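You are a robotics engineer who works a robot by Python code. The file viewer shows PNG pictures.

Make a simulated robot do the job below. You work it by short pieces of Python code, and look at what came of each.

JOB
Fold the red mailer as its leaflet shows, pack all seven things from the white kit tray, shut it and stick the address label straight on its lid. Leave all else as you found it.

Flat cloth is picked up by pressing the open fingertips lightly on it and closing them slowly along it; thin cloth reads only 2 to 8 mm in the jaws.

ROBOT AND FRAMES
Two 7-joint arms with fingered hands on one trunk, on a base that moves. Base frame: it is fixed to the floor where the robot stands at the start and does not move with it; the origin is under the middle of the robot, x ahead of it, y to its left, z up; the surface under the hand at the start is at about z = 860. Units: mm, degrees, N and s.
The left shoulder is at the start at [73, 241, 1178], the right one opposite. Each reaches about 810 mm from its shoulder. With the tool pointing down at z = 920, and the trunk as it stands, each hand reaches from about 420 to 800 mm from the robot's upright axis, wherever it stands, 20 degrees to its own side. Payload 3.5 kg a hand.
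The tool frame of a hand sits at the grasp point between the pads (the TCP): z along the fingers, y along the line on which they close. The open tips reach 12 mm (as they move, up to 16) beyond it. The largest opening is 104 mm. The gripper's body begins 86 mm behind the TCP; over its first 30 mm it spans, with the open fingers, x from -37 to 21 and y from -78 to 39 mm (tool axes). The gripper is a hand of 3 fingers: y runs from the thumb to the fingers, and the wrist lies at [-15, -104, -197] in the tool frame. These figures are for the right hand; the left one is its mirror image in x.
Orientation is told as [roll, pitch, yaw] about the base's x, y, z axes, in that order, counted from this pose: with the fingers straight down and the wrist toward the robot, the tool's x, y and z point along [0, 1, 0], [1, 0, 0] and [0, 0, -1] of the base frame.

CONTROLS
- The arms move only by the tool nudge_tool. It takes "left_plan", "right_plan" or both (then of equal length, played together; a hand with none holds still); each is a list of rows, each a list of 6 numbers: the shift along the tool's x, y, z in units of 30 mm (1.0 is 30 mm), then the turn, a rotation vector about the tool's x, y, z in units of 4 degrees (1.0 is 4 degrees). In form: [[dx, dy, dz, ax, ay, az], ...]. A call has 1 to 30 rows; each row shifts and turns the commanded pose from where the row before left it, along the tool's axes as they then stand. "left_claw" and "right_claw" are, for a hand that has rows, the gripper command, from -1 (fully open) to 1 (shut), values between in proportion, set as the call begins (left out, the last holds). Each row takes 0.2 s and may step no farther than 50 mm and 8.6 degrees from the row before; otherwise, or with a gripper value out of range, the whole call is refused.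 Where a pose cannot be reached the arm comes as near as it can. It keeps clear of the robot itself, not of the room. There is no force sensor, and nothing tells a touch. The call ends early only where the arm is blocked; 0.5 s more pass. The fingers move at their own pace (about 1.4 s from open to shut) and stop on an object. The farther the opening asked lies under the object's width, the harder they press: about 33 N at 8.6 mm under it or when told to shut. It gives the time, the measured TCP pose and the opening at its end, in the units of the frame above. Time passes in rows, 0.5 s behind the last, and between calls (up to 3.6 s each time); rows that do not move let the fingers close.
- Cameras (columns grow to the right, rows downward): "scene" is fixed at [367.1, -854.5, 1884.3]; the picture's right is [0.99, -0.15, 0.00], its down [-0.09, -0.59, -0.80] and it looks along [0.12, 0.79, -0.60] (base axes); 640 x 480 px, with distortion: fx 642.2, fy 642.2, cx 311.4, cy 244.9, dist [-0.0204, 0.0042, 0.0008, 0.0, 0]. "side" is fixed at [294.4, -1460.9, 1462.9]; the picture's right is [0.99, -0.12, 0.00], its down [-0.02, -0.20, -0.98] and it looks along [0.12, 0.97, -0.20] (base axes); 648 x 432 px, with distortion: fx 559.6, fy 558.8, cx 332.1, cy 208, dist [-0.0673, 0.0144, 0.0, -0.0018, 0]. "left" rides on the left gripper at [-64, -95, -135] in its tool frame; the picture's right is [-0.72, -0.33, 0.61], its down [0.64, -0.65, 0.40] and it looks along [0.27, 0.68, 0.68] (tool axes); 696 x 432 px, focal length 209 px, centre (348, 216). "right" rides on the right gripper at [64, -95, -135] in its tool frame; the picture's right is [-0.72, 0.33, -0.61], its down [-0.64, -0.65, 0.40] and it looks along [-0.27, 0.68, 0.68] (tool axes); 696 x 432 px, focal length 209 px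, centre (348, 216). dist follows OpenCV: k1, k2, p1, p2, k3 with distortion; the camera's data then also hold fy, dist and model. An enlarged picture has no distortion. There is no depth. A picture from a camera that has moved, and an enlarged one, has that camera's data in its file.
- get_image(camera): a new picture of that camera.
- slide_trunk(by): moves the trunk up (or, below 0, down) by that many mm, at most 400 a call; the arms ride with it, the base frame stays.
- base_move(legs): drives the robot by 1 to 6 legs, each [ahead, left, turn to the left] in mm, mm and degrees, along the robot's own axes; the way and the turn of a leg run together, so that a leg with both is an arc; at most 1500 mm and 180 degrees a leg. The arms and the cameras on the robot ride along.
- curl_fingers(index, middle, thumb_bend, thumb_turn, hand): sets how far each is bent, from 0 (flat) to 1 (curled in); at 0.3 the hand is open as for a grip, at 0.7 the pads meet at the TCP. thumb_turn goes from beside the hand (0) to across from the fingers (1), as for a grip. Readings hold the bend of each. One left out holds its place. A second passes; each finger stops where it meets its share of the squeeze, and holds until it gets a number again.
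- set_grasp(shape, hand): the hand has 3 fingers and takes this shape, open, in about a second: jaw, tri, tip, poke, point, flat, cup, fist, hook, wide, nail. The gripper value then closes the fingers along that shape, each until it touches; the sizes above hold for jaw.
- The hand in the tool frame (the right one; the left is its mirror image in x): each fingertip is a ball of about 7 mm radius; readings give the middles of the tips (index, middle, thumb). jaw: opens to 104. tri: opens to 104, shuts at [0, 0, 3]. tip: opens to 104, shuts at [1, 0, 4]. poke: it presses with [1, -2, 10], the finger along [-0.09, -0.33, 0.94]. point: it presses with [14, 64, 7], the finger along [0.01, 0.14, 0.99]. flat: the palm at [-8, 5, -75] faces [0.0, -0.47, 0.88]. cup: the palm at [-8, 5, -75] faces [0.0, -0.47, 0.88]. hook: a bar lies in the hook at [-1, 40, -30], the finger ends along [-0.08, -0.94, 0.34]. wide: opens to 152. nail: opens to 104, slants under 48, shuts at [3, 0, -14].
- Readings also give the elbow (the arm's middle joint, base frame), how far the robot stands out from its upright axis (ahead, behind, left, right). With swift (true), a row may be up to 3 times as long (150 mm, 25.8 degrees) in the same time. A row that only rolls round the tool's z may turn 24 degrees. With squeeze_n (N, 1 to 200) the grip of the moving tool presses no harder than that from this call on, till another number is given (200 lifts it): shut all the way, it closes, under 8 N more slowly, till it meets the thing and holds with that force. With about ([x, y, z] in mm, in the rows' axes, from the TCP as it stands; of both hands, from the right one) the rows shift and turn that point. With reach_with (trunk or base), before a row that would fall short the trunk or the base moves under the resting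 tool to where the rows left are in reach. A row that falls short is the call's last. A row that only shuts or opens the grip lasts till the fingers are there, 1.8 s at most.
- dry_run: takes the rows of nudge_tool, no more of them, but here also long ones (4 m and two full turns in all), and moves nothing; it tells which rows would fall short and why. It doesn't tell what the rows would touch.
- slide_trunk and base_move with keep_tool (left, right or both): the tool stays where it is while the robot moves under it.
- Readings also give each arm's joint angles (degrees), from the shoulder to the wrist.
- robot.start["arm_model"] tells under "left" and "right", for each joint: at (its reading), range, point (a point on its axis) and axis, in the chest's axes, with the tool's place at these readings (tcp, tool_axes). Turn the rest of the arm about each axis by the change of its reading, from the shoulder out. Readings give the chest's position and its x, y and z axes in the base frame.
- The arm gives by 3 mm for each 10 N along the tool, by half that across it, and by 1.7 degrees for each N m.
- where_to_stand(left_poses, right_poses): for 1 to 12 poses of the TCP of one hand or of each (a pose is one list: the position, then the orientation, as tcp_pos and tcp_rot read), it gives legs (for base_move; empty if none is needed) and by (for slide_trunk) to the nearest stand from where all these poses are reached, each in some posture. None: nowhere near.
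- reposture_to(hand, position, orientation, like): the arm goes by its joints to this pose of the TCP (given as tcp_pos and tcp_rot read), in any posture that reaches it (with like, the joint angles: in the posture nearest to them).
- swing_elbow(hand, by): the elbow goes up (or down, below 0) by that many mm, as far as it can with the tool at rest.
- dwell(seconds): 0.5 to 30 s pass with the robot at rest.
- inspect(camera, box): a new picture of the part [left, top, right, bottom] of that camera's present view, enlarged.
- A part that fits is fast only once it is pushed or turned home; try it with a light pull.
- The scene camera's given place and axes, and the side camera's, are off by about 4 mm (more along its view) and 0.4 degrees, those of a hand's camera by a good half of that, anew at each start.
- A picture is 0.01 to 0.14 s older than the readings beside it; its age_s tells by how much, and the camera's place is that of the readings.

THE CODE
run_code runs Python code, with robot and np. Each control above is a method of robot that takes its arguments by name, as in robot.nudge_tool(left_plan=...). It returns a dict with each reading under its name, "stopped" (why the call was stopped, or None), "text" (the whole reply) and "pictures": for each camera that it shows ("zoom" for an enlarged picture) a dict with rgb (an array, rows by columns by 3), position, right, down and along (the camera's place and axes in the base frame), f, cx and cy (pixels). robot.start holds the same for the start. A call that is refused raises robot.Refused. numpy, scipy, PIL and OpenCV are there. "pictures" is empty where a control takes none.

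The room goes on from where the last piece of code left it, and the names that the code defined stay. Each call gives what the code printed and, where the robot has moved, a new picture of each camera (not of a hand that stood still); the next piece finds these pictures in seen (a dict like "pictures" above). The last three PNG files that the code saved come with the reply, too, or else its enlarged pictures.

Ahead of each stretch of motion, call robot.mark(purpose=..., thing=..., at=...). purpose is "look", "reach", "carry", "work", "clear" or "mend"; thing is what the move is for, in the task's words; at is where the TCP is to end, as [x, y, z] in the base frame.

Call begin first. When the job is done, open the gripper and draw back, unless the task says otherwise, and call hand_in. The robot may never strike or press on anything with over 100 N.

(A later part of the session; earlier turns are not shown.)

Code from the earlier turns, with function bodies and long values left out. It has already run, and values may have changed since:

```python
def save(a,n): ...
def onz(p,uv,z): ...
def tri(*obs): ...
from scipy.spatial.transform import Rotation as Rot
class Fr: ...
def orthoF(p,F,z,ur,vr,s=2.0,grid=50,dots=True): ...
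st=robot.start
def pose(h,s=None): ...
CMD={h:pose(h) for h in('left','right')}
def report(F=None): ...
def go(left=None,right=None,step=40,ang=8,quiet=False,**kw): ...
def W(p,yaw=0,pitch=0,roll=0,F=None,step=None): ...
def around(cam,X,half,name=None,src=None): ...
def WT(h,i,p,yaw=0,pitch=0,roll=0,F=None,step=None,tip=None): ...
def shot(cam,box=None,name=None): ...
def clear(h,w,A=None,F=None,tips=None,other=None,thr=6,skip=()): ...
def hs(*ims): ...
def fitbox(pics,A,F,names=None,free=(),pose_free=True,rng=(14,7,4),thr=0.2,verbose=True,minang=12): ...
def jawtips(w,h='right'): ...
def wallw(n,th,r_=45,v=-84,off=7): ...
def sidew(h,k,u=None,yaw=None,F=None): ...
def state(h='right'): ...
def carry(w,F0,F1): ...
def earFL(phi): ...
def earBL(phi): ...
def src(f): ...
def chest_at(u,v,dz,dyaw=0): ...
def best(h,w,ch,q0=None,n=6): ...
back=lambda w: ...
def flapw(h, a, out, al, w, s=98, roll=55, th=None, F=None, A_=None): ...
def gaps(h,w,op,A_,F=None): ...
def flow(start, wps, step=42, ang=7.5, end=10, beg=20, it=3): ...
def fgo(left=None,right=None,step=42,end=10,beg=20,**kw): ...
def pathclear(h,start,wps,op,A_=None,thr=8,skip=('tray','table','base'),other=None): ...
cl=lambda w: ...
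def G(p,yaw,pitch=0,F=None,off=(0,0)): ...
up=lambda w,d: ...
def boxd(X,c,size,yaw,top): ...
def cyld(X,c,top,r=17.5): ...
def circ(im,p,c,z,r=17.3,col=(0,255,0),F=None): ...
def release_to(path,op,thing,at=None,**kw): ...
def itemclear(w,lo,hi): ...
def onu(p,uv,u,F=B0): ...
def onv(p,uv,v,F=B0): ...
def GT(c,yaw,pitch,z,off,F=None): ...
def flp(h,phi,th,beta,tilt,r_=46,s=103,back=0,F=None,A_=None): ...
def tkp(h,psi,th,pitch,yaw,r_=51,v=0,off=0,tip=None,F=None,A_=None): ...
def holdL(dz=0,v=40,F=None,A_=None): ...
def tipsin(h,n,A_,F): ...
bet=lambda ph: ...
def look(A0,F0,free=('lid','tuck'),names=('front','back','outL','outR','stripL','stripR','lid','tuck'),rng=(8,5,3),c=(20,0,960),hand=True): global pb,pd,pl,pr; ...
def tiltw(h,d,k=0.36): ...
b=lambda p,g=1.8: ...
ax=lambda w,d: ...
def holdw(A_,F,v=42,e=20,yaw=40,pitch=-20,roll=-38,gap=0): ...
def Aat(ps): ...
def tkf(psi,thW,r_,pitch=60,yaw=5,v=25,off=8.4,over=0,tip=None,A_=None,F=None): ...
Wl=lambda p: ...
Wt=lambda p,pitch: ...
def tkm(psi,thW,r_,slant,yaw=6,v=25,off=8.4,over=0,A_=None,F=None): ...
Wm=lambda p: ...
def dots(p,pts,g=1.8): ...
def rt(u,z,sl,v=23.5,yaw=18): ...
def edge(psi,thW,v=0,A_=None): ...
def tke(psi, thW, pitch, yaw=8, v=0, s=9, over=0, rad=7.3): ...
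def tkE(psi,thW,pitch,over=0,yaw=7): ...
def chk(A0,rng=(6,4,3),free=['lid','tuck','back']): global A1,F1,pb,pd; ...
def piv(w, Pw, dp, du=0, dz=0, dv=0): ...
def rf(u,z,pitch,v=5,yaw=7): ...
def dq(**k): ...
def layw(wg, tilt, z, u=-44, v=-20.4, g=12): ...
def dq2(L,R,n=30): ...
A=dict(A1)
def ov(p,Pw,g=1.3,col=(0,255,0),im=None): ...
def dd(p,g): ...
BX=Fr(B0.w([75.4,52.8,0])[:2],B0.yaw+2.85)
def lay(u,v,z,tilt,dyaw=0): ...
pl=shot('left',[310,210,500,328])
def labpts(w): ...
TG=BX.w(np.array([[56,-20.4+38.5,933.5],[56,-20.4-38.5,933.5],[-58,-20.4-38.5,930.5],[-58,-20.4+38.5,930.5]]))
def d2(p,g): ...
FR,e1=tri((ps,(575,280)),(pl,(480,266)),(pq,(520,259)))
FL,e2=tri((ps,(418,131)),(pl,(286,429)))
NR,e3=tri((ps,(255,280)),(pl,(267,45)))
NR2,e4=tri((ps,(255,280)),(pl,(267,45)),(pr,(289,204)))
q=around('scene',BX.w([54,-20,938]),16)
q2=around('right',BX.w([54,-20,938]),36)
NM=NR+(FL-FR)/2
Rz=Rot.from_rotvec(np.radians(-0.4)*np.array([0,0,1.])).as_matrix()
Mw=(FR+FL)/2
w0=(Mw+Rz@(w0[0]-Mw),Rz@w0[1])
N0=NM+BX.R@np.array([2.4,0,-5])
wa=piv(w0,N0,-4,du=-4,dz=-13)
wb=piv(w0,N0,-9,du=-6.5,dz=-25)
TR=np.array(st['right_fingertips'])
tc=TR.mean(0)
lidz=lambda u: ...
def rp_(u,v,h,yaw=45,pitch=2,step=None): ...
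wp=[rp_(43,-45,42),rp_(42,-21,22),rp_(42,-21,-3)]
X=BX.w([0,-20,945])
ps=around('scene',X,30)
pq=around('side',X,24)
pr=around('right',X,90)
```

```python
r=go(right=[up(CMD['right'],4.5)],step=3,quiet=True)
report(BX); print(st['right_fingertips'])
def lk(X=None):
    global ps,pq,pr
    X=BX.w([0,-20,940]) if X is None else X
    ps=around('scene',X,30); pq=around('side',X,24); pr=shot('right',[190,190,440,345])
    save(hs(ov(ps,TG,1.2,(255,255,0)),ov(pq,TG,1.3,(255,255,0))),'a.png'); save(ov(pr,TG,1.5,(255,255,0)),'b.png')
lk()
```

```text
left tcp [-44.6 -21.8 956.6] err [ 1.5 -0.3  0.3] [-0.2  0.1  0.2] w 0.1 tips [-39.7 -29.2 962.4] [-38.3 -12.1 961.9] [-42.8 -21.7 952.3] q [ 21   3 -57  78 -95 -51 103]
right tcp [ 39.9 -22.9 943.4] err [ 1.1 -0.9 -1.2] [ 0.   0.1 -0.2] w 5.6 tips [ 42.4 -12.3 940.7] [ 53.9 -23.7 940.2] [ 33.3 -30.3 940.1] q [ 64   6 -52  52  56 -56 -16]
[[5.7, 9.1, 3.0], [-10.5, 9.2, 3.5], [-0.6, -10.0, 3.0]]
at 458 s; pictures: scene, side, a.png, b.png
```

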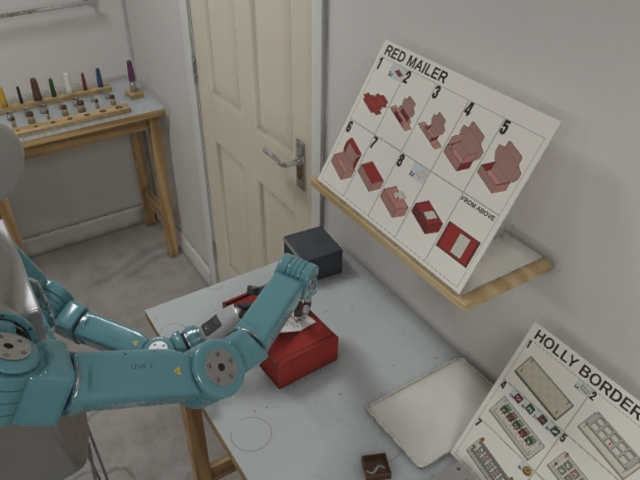

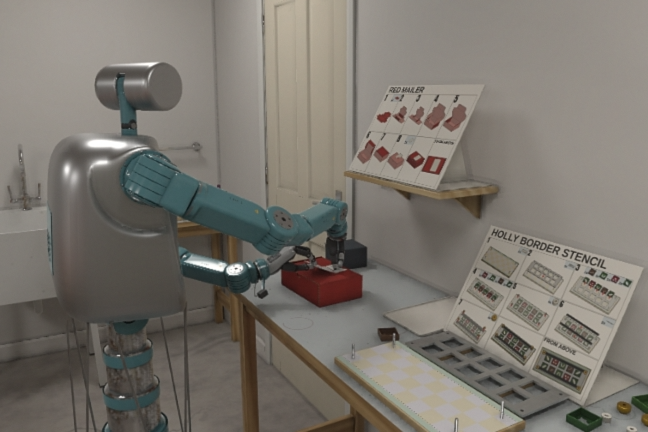

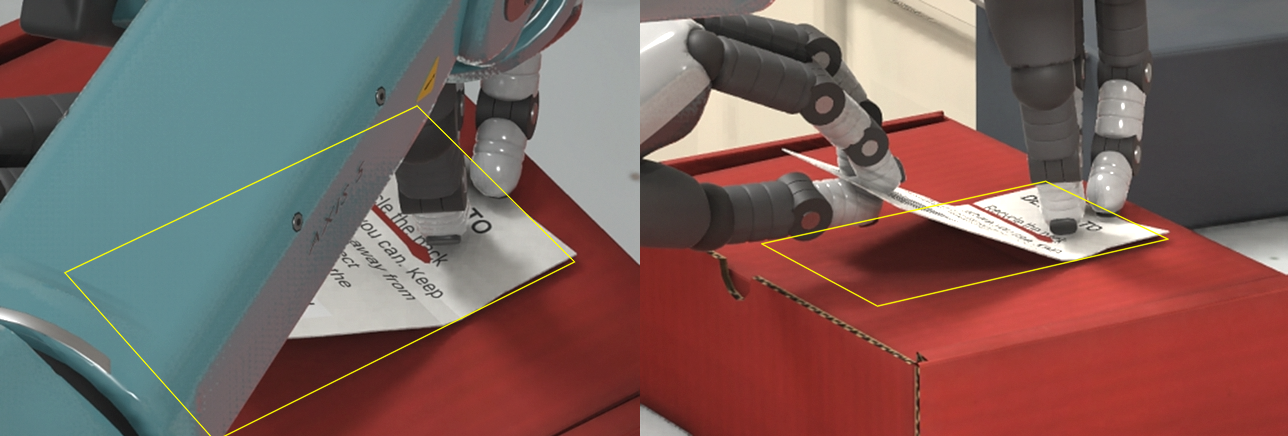

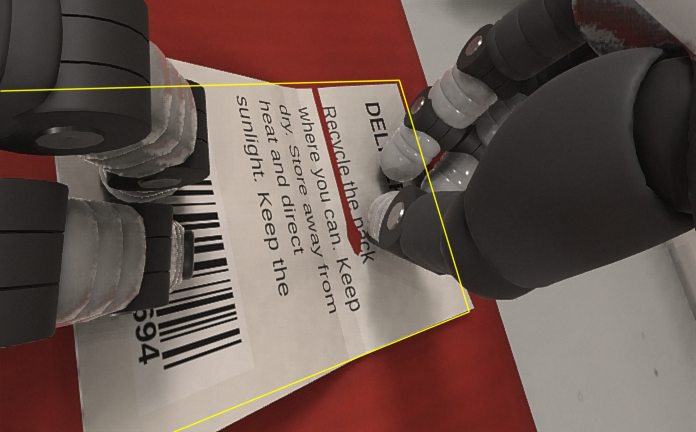

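```python
L0=CMD['left']
sh=lambda w,du,dv,dz,F=None:(w[0]+(F or BX).R@np.array([du,dv,dz],float),w[1])
Lp=[sh(L0,-8,0,1)+(4,),sh(L0,-22,0,3)+(7,),sh(L0,-48,3,14)+(14,)]
print(dq(left=Lp))
robot.mark(purpose='clear',thing='address label',at=[float(x) for x in Lp[-1][0]])
r=go(left=[L0],right=[up(CMD['right'],-1.0)],left_claw=cl(12),quiet=True)
print(st['left_fingertips'],st['left_grip_width'])
r=go(left=Lp,quiet=True)
report(BX); print(st['left_fingertips'])
lk()
```

```text
every row is in reach
[[-6.7, 13.2, 3.7], [10.9, 12.8, 4.0], [-0.4, -17.8, 1.6]] 17.3
left tcp [-93.4 -19.3 970.3] err [ 0.7 -0.8  0. ] [-0.2  0.1  0.2] w 12.5 tips [-85.7 -27.9 980.3] [-83.3 -10.5 981.2] [-96.2 -17.4 955.8] q [ 14   6 -58  90 -95 -53  96]
right tcp [ 38.9 -21.  943.7] err [0.1 1.  0.1] [ 0.   0.1 -0.2] w 2.9 tips [ 41.4 -11.  940.2] [ 52.9 -21.8 940.5] [ 31.5 -28.3 940.8] q [ 64   6 -52  52  56 -56 -16]
[[-6.7, 13.2, 3.7], [10.9, 12.8, 4.0], [0.4, -14.5, 3.2]]
at 462 s; pictures: scene, left, side, a.png, b.png
```

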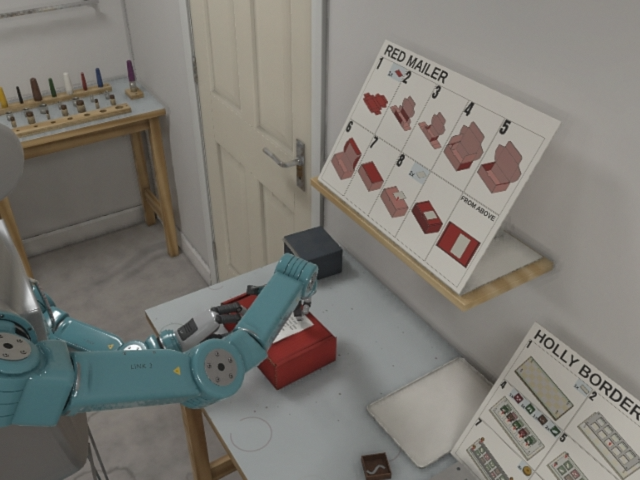

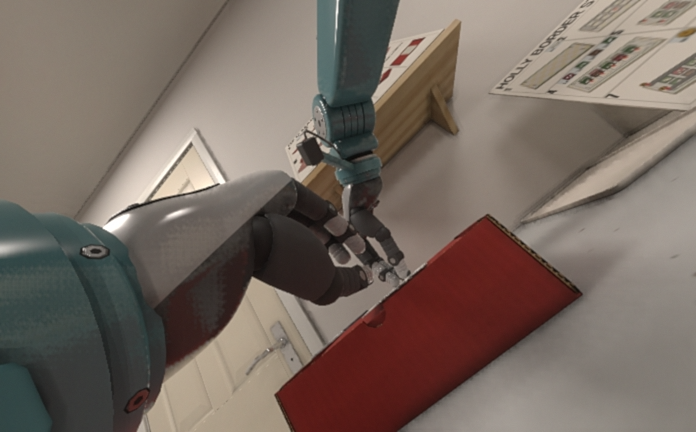

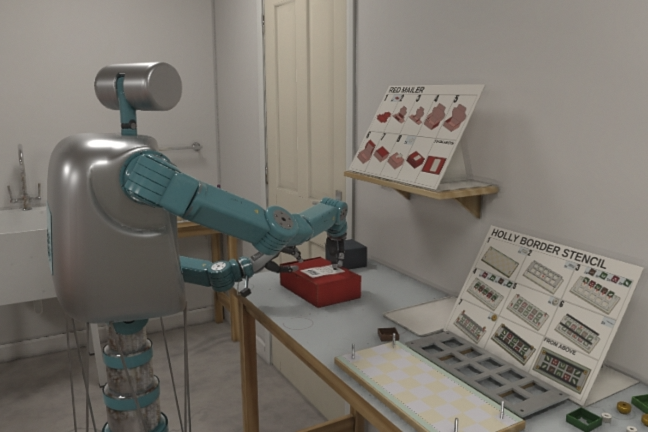

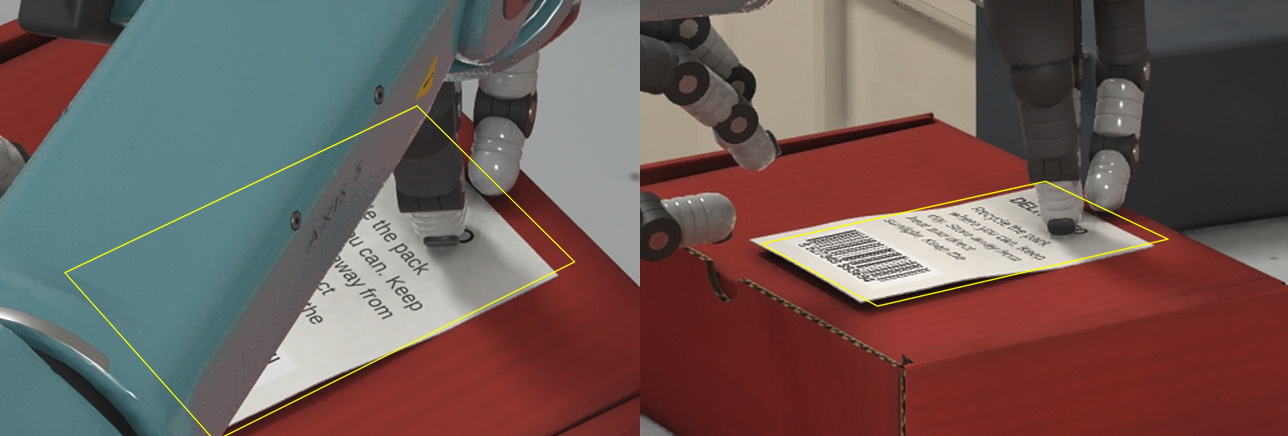

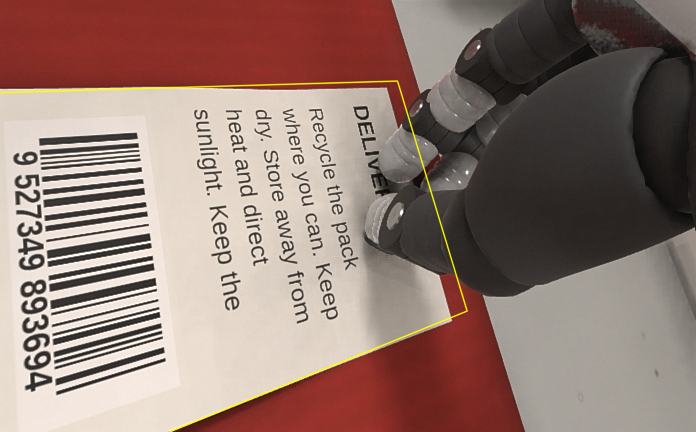

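```python
pb=around('scene',BX.w([0,0,930]),70); pd=around('side',BX.w([0,0,900]),45); prf=shot('right',[60,60,560,370])
Fs=Fr(BX.w([-6,0,0])[:2],BX.yaw)
for ps_ in ([pb,pd],[pd],[prf]):
    A1,F1=fitbox(ps_,A,Fs,names=['front','back','outL','outR','stripL','stripR'],free=[],rng=(4,3))
A1,F1=fitbox([pb,pd],A,Fs,names=['front','back','outL','outR','stripL','stripR'],free=[],rng=(4,3))
FR,e=tri((ps,(558,275)),(pq,(1153-640,245)),(pr,(452,322))); print('FR',F1.l(FR).round(1),e)
prw=shot('right')
o=orthoF(prw,F1,932,(-90,90),(-130,130),3,20); save(o,'c.png')
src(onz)
for n_,uv in(('NL',(750-640,239)),('NR',(862-640,302))): print(n_,[F1.l(onz(pq,uv,z)).round(1) for z in (931,934)])
```

```text
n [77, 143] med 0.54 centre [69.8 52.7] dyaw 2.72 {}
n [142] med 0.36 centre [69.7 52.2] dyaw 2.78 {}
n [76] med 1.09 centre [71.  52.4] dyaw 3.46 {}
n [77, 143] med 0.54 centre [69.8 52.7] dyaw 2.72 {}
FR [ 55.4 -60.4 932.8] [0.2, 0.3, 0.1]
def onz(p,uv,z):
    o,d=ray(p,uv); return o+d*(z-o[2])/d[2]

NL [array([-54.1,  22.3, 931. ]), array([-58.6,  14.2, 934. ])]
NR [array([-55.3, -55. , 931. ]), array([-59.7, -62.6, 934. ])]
at 462 s; pictures: c.png
```

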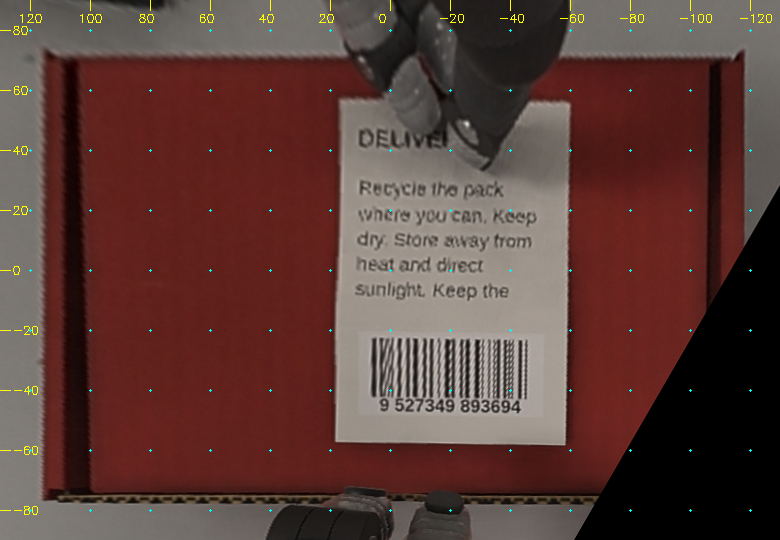

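```python
BX=Fr(F1.c[:2],F1.yaw)
lidz=lambda u: 933.1-(47-u)*0.036
spots=[(14,-21),(-14,-21),(-42,-21),(-42,2),(0,2),(41,2),(41,-44),(0,-44),(-42,-44)]
cur=BX.l(CMD['right'][0]+CMD['right'][1]@tc); print(cur)
rows=[]; pu,pv=cur[:2]
for u,v in spots:
    rows+=[rp_(pu+0.08*(u-pu),pv+0.08*(v-pv),8,step=50),rp_(pu+0.9*(u-pu),pv+0.9*(v-pv),10,step=50),rp_(u,v,4,step=50),rp_(u,v,-1,step=50),rp_(u,v,-1.3,step=50)]
    pu,pv=u,v
Lrest=W([-105,200,1020],-8,50,0,BX)
Lp=[sh(CMD['left'],-10,40,14),Lrest]
lp=flow(CMD['left'],Lp,34,end=12,beg=22)
print(len(rows),len(lp))
for i in range(min(len(lp)+2,len(rows))):
    c=clear('right',rows[i],None,BX,tips=TR,other=(lp[min(i,len(lp)-1)],),thr=25)
    if c: print(i,c)
pathclear('left',CMD['left'],Lp,40,thr=10,skip=('tray','base'))
print(dq2(Lp,rows[3::5]))
```

```text
[ 47.7 -21.1 940.6]
45 9
   clear
every row is in reach
at 462 s; pictures: scene, side
```

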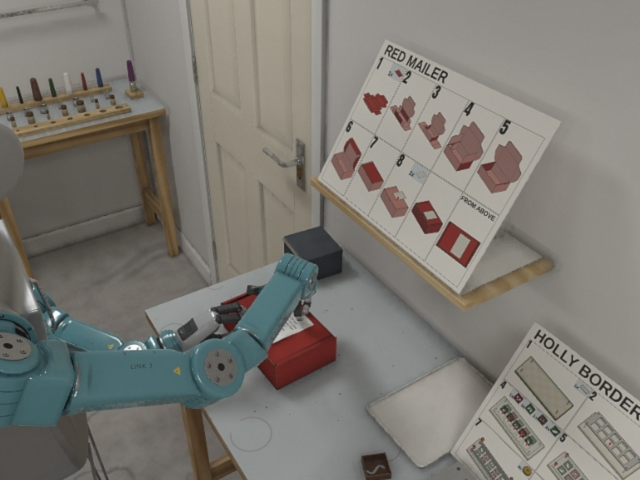

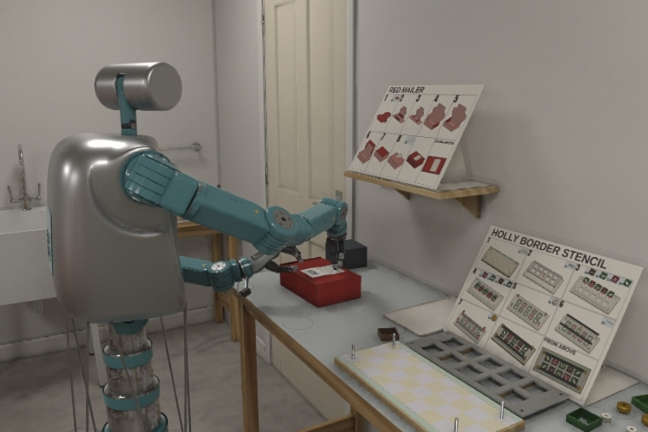

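```python
robot.mark(purpose='work',thing='address label',at=[float(x) for x in rows[14][0]])
r=go(left=lp,right=rows[:15],ang=8.5,left_claw=cl(60),quiet=True)
report(BX); print(st['right_fingertips'])
TG=BX.w(np.array([[56,-20.8+38.5,933.3],[56,-20.8-38.5,933.3],[-58,-20.8-38.5,929.6],[-58,-20.8+38.5,929.6]]))
X=BX.w([0,-20,935]); pq=around('side',X,24); pr=shot('right',[230,130,520,310]); pl=shot('left')
save(hs(b(pq,1.3),b(pr,1.5)),'a.png')
```

```text
left tcp [-104.2  199.7 1021.6] err [ 0.8 -0.3  1.6] [-0.1 -0.3  0.3] w 59.1 tips [ -78.5  190.4 1047.8] [ -76.4  207.5 1047.3] [-126.3  203.   990.8] q [  3  46 -37 131 -46 -48  79]
right tcp [-44.  -21.3 941.5] err [1.2 0.6 2.9] [ 0.1 -0.  -0.1] w 3.2 tips [-41.6 -11.4 938. ] [-30.  -22.2 938.3] [-51.4 -28.7 938.5] q [ 53  19 -56  86  47 -62   4]
[[5.3, 8.6, 3.8], [-10.5, 9.2, 3.5], [0.0, -10.5, 2.6]]
at 465 s; pictures: scene, right, left, side, a.png
```

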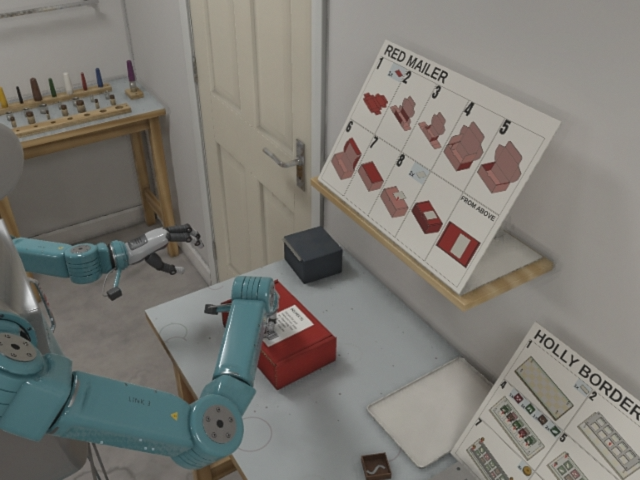

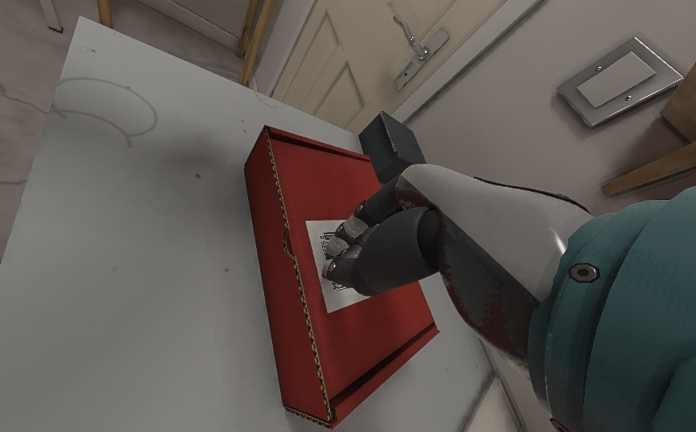

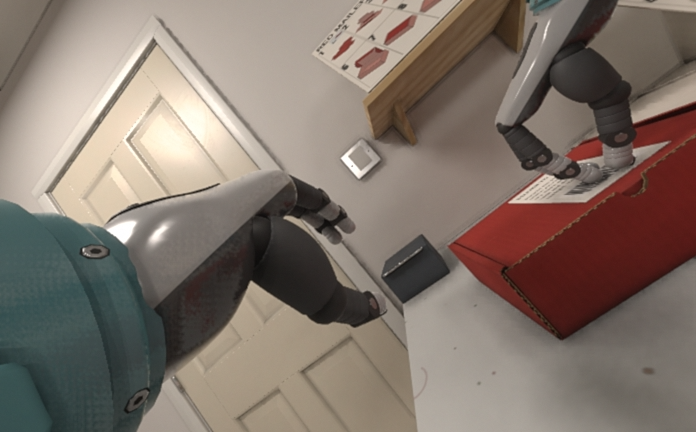

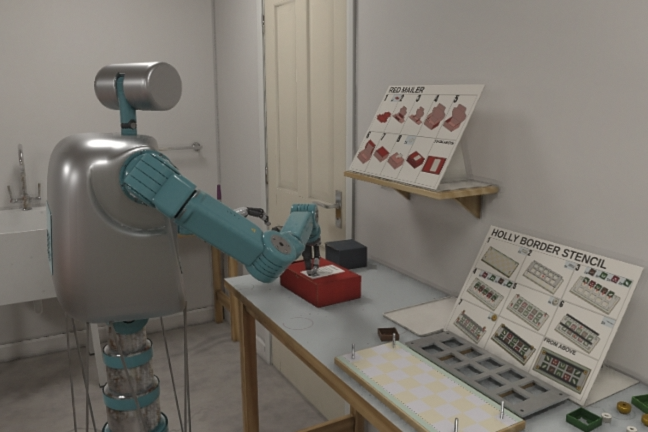

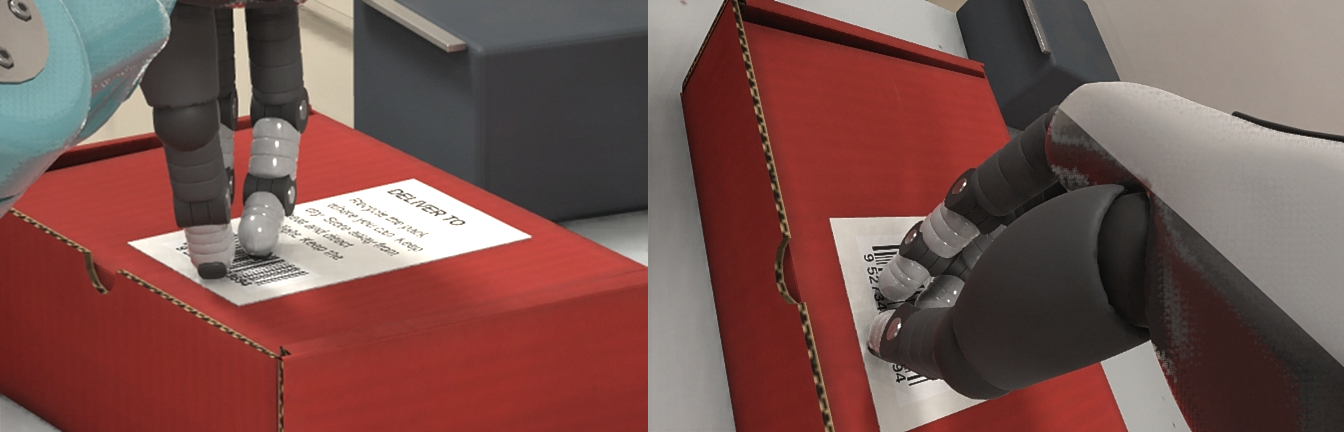

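```python
robot.mark(purpose='work',thing='address label',at=[float(x) for x in rows[-1][0]])
r=go(right=rows[15:],ang=8.5,quiet=True)
report(BX)
Rrest=W([-70,-260,1040],20,25,0,BX)
Rp=[up(CMD['right'],45),W([-55,-150,1030],32,14,0,BX),Rrest]
print(dq(right=Rp)); pathclear('right',CMD['right'],Rp,60,thr=10,skip=('lid','base','front','tuck'))
```

```text
left tcp [-104.3  199.7 1021.8] err [ 0.7 -0.3  1.8] [-0.1 -0.3  0.3] w 59.1 tips [ -78.7  190.4 1048. ] [ -76.5  207.4 1047.5] [-126.4  202.9  991. ] q [  3  46 -37 131 -46 -48  78]
right tcp [-44.5 -45.2 940.3] err [ 0.7 -0.3  1.7] [ 0.1 -0.1 -0.1] w 3.7 tips [-42.1 -35.3 936.8] [-30.5 -46.1 937.1] [-51.9 -52.6 937.3] q [ 52  22 -55  88  49 -62   2]
every row is in reach
   clear
at 471 s; pictures: scene, right, side
```

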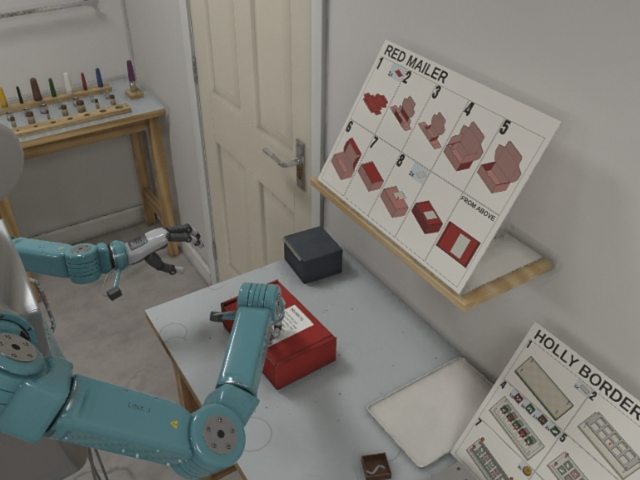

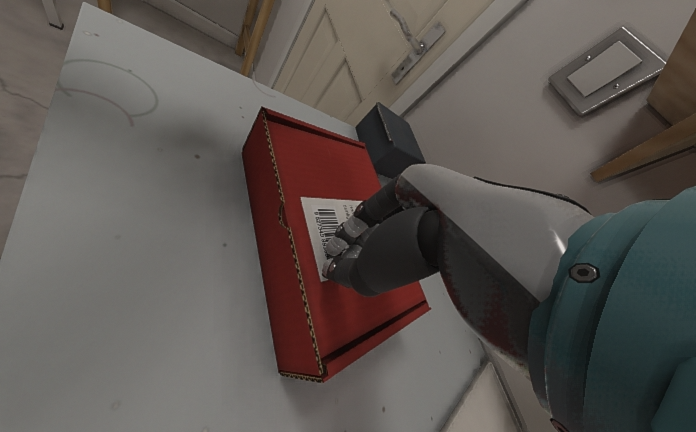

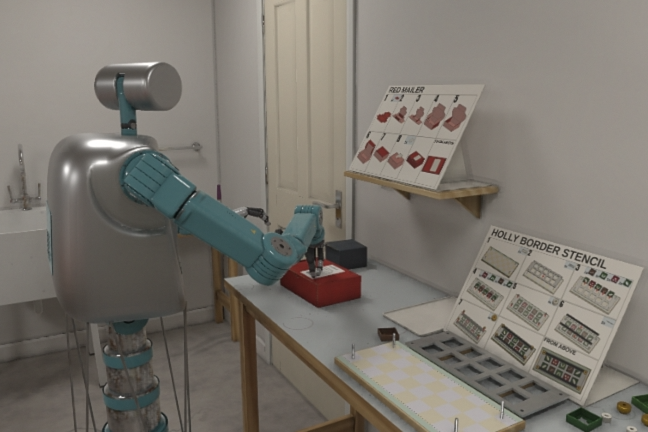

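```python
robot.mark(purpose='clear',thing='red mailer',at=[float(x) for x in Rrest[0]])
r=go(right=[up(CMD['right'],30)],step=15,quiet=True)
r=go(left=[CMD['left']],right=flow(CMD['right'],[up(CMD['right'],25),W([-55,-150,1030],32,14,0,BX),Rrest],36,end=12,beg=20),ang=8.5,right_claw=-1,left_claw=-1,quiet=True)
report(BX)
pb=around('scene',BX.w([0,0,915]),62); pd=around('side',BX.w([0,0,900]),36); pl=shot('left',[400,50,696,350])
save(hs(b(pb,1.3),b(pd,1.3)),'a.png')
A1,F1=fitbox([pb,pd],A,BX,names=['front','back','outL','outR','stripL','stripR'],free=[],rng=(4,3))
o=orthoF(pb,F1,931.5,(-95,95),(-135,135),3,20); save(o,'b.png'); save(b(pl,1.4),'c.png')
```

```text
left tcp [-103.6  199.9 1021.2] err [ 1.4 -0.1  1.2] [-0.1 -0.2  0.4] w 98.8 tips [ -64.7  188.1 1065.3] [ -62.1  205.2 1063.8] [-140.   204.8  974.3] q [  3  46 -37 131 -46 -48  78]
right tcp [ -67.  -259.5 1038.4] err [ 3.   0.5 -1.6] [-0.   0.3  0.1] w 96.9 tips [ -20.4 -235.9 1058.2] [ -11.9 -250.9 1059.5] [-118.  -278.5 1012.1] q [ 26  60 -28 118  42 -41  25]
n [125, 131] med 0.58 centre [69.6 52.5] dyaw 2.82 {}
at 475 s; pictures: scene, right, left, side, a.png, b.png, c.png
```

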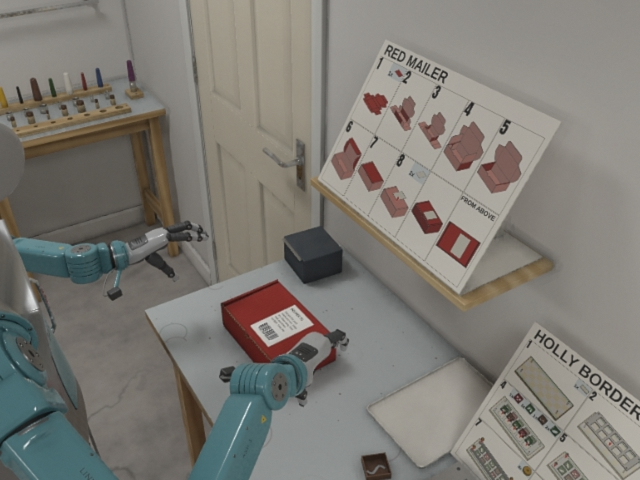

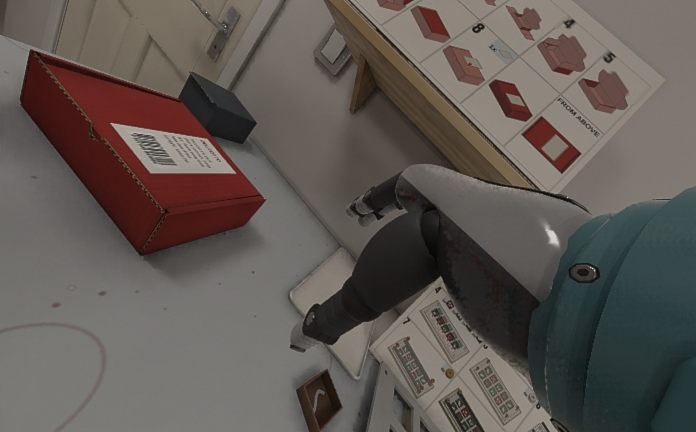

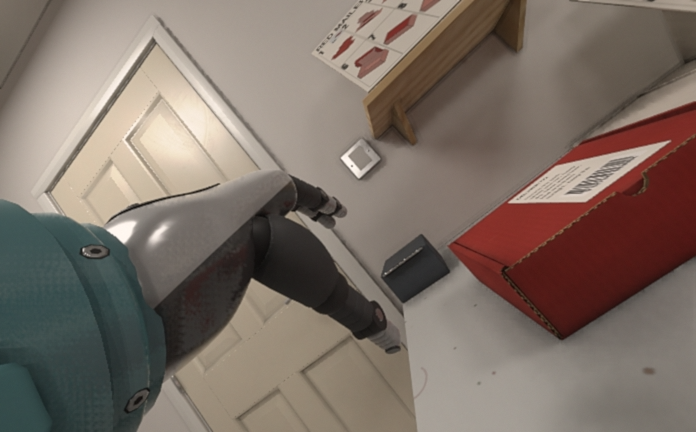

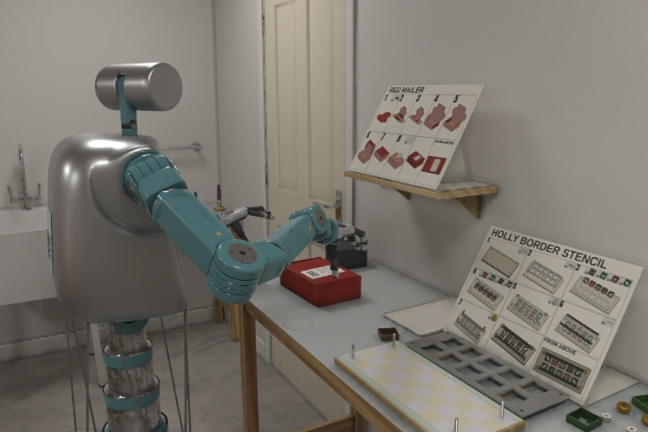

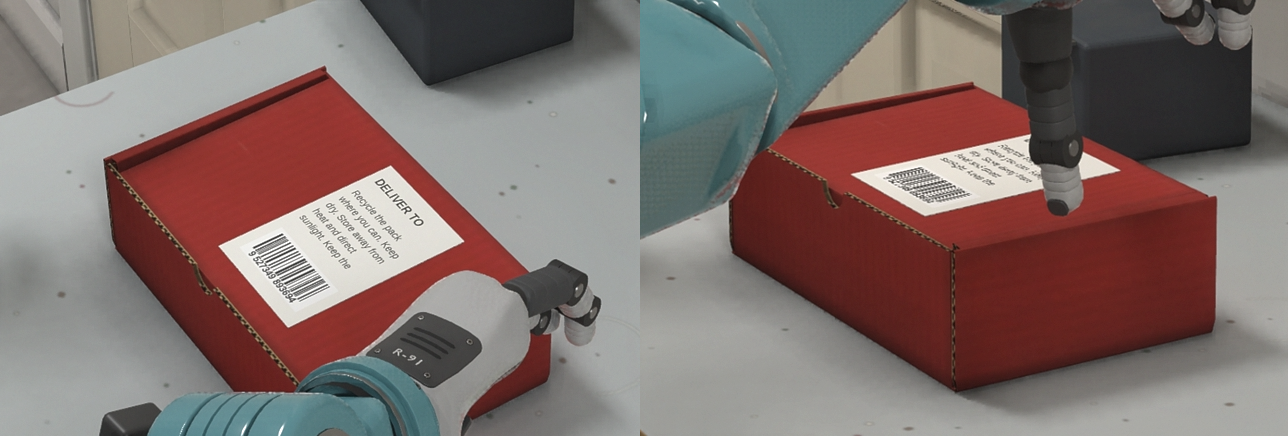

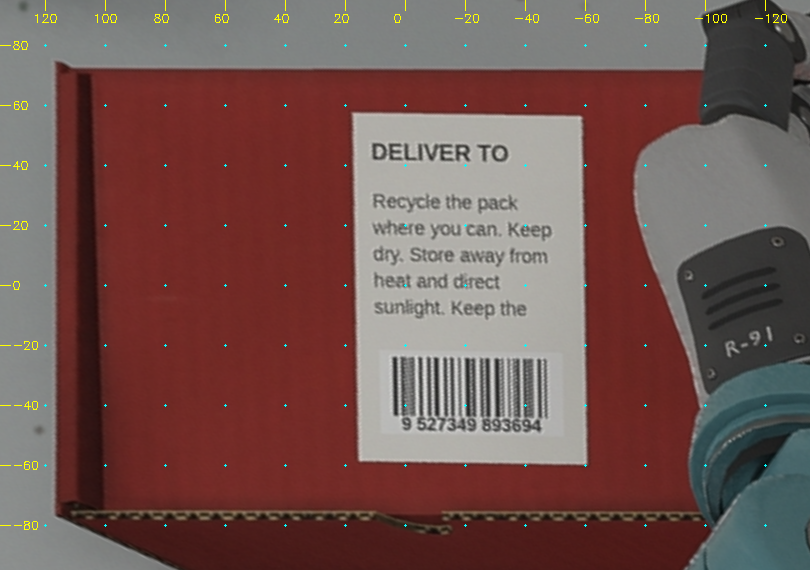

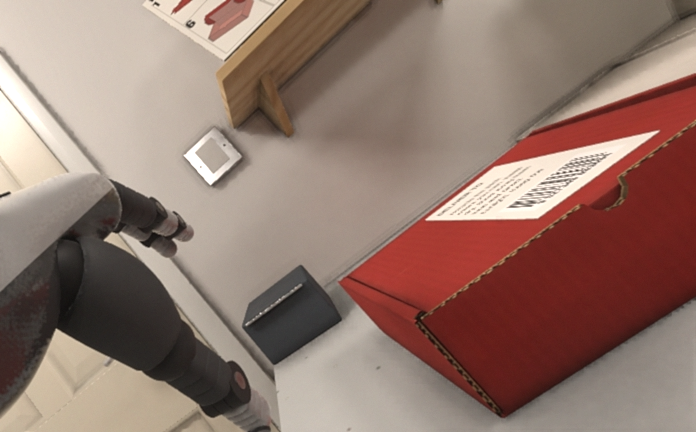

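```python
s0=robot.start['pictures']; n1=shot('scene'); n2=shot('side')
save(np.vstack([hs(s0['scene']['rgb'],n1['rgb']),hs(s0['side']['rgb'][:,:640],n2['rgb'][:,:640])]),'a.png')
q=shot('scene',[405,195,490,270]); q2=shot('right',[480,70,600,185])
save(hs(b(q,1.3),b(q2,1.6)),'b.png')
q3=shot('right',[90,100,280,215]); q4=shot('left',[490,120,690,230])
save(hs(b(q3,1.5),b(q4,1.3)),'c.png')
```

```text
at 479 s; pictures: a.png, b.png, c.png
```

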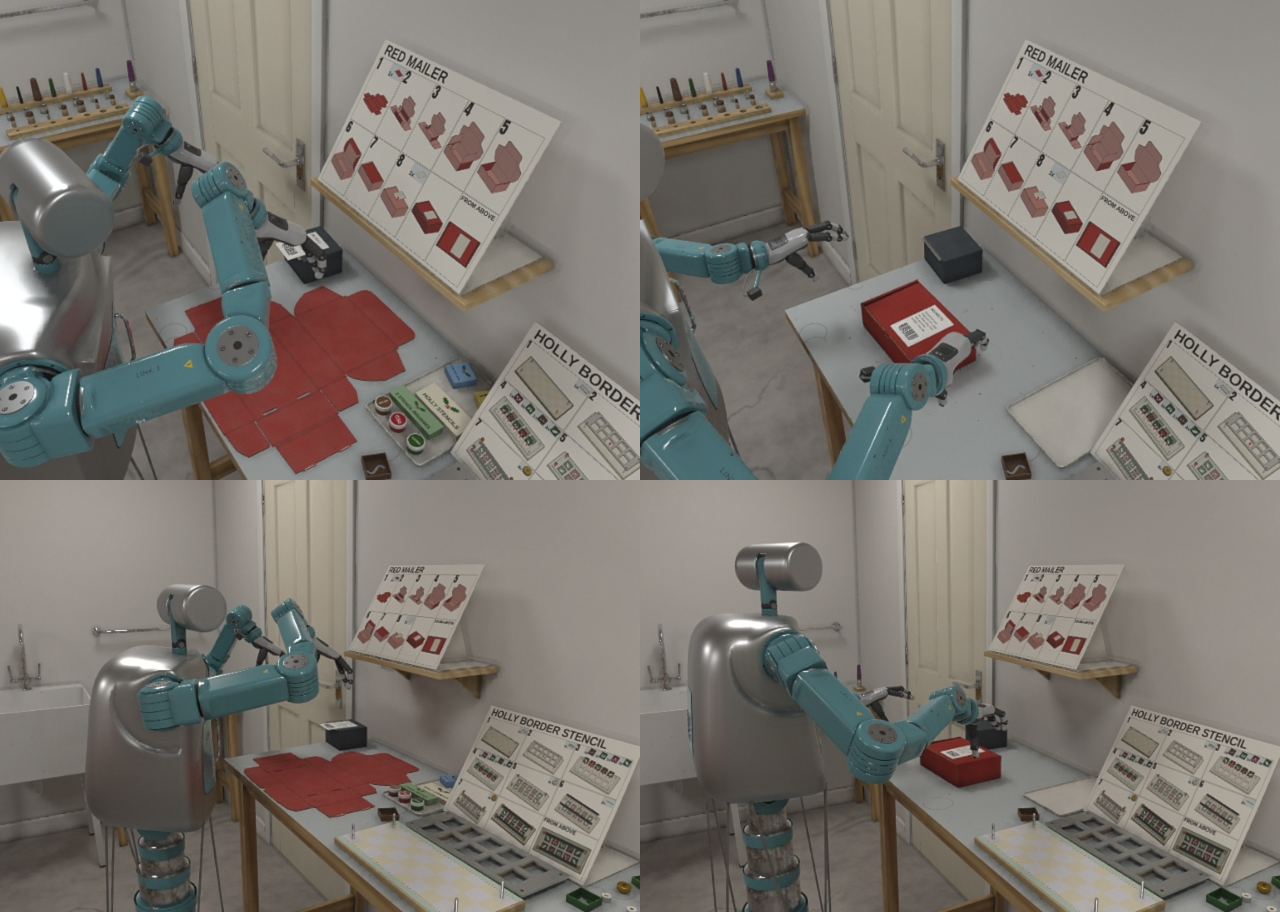

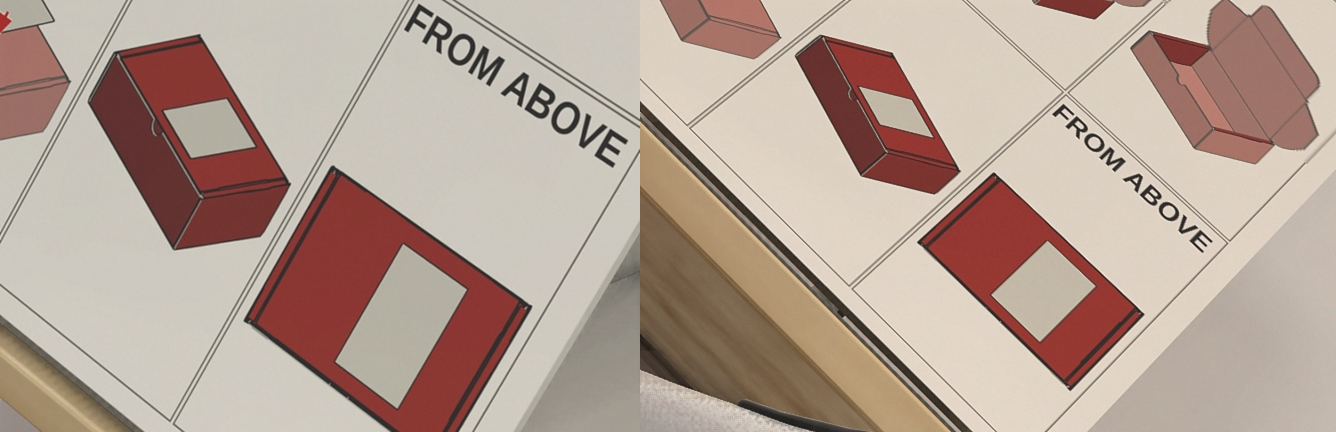

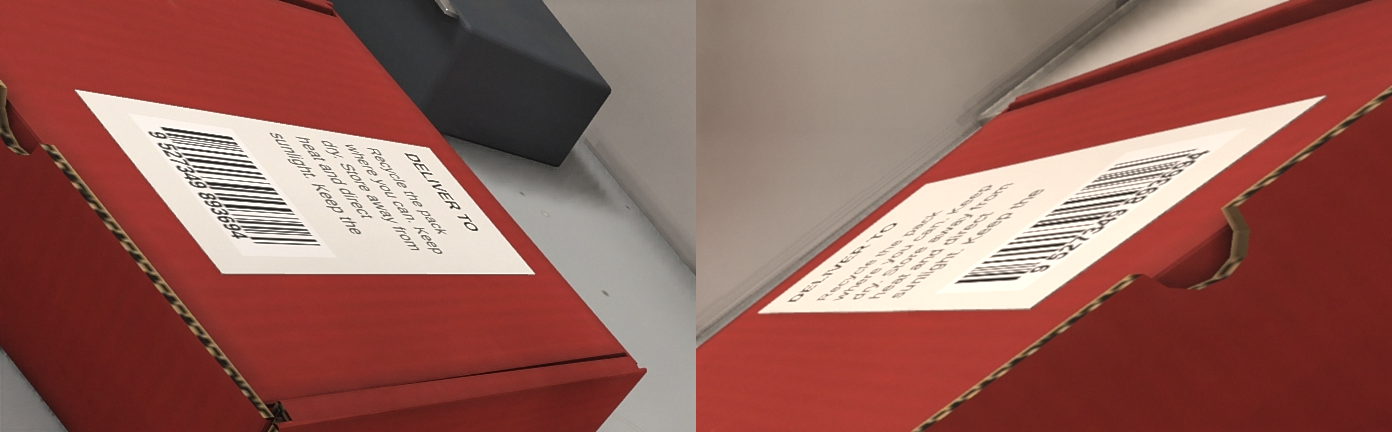

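Request:
hand_in()

```text
Handed in.
```

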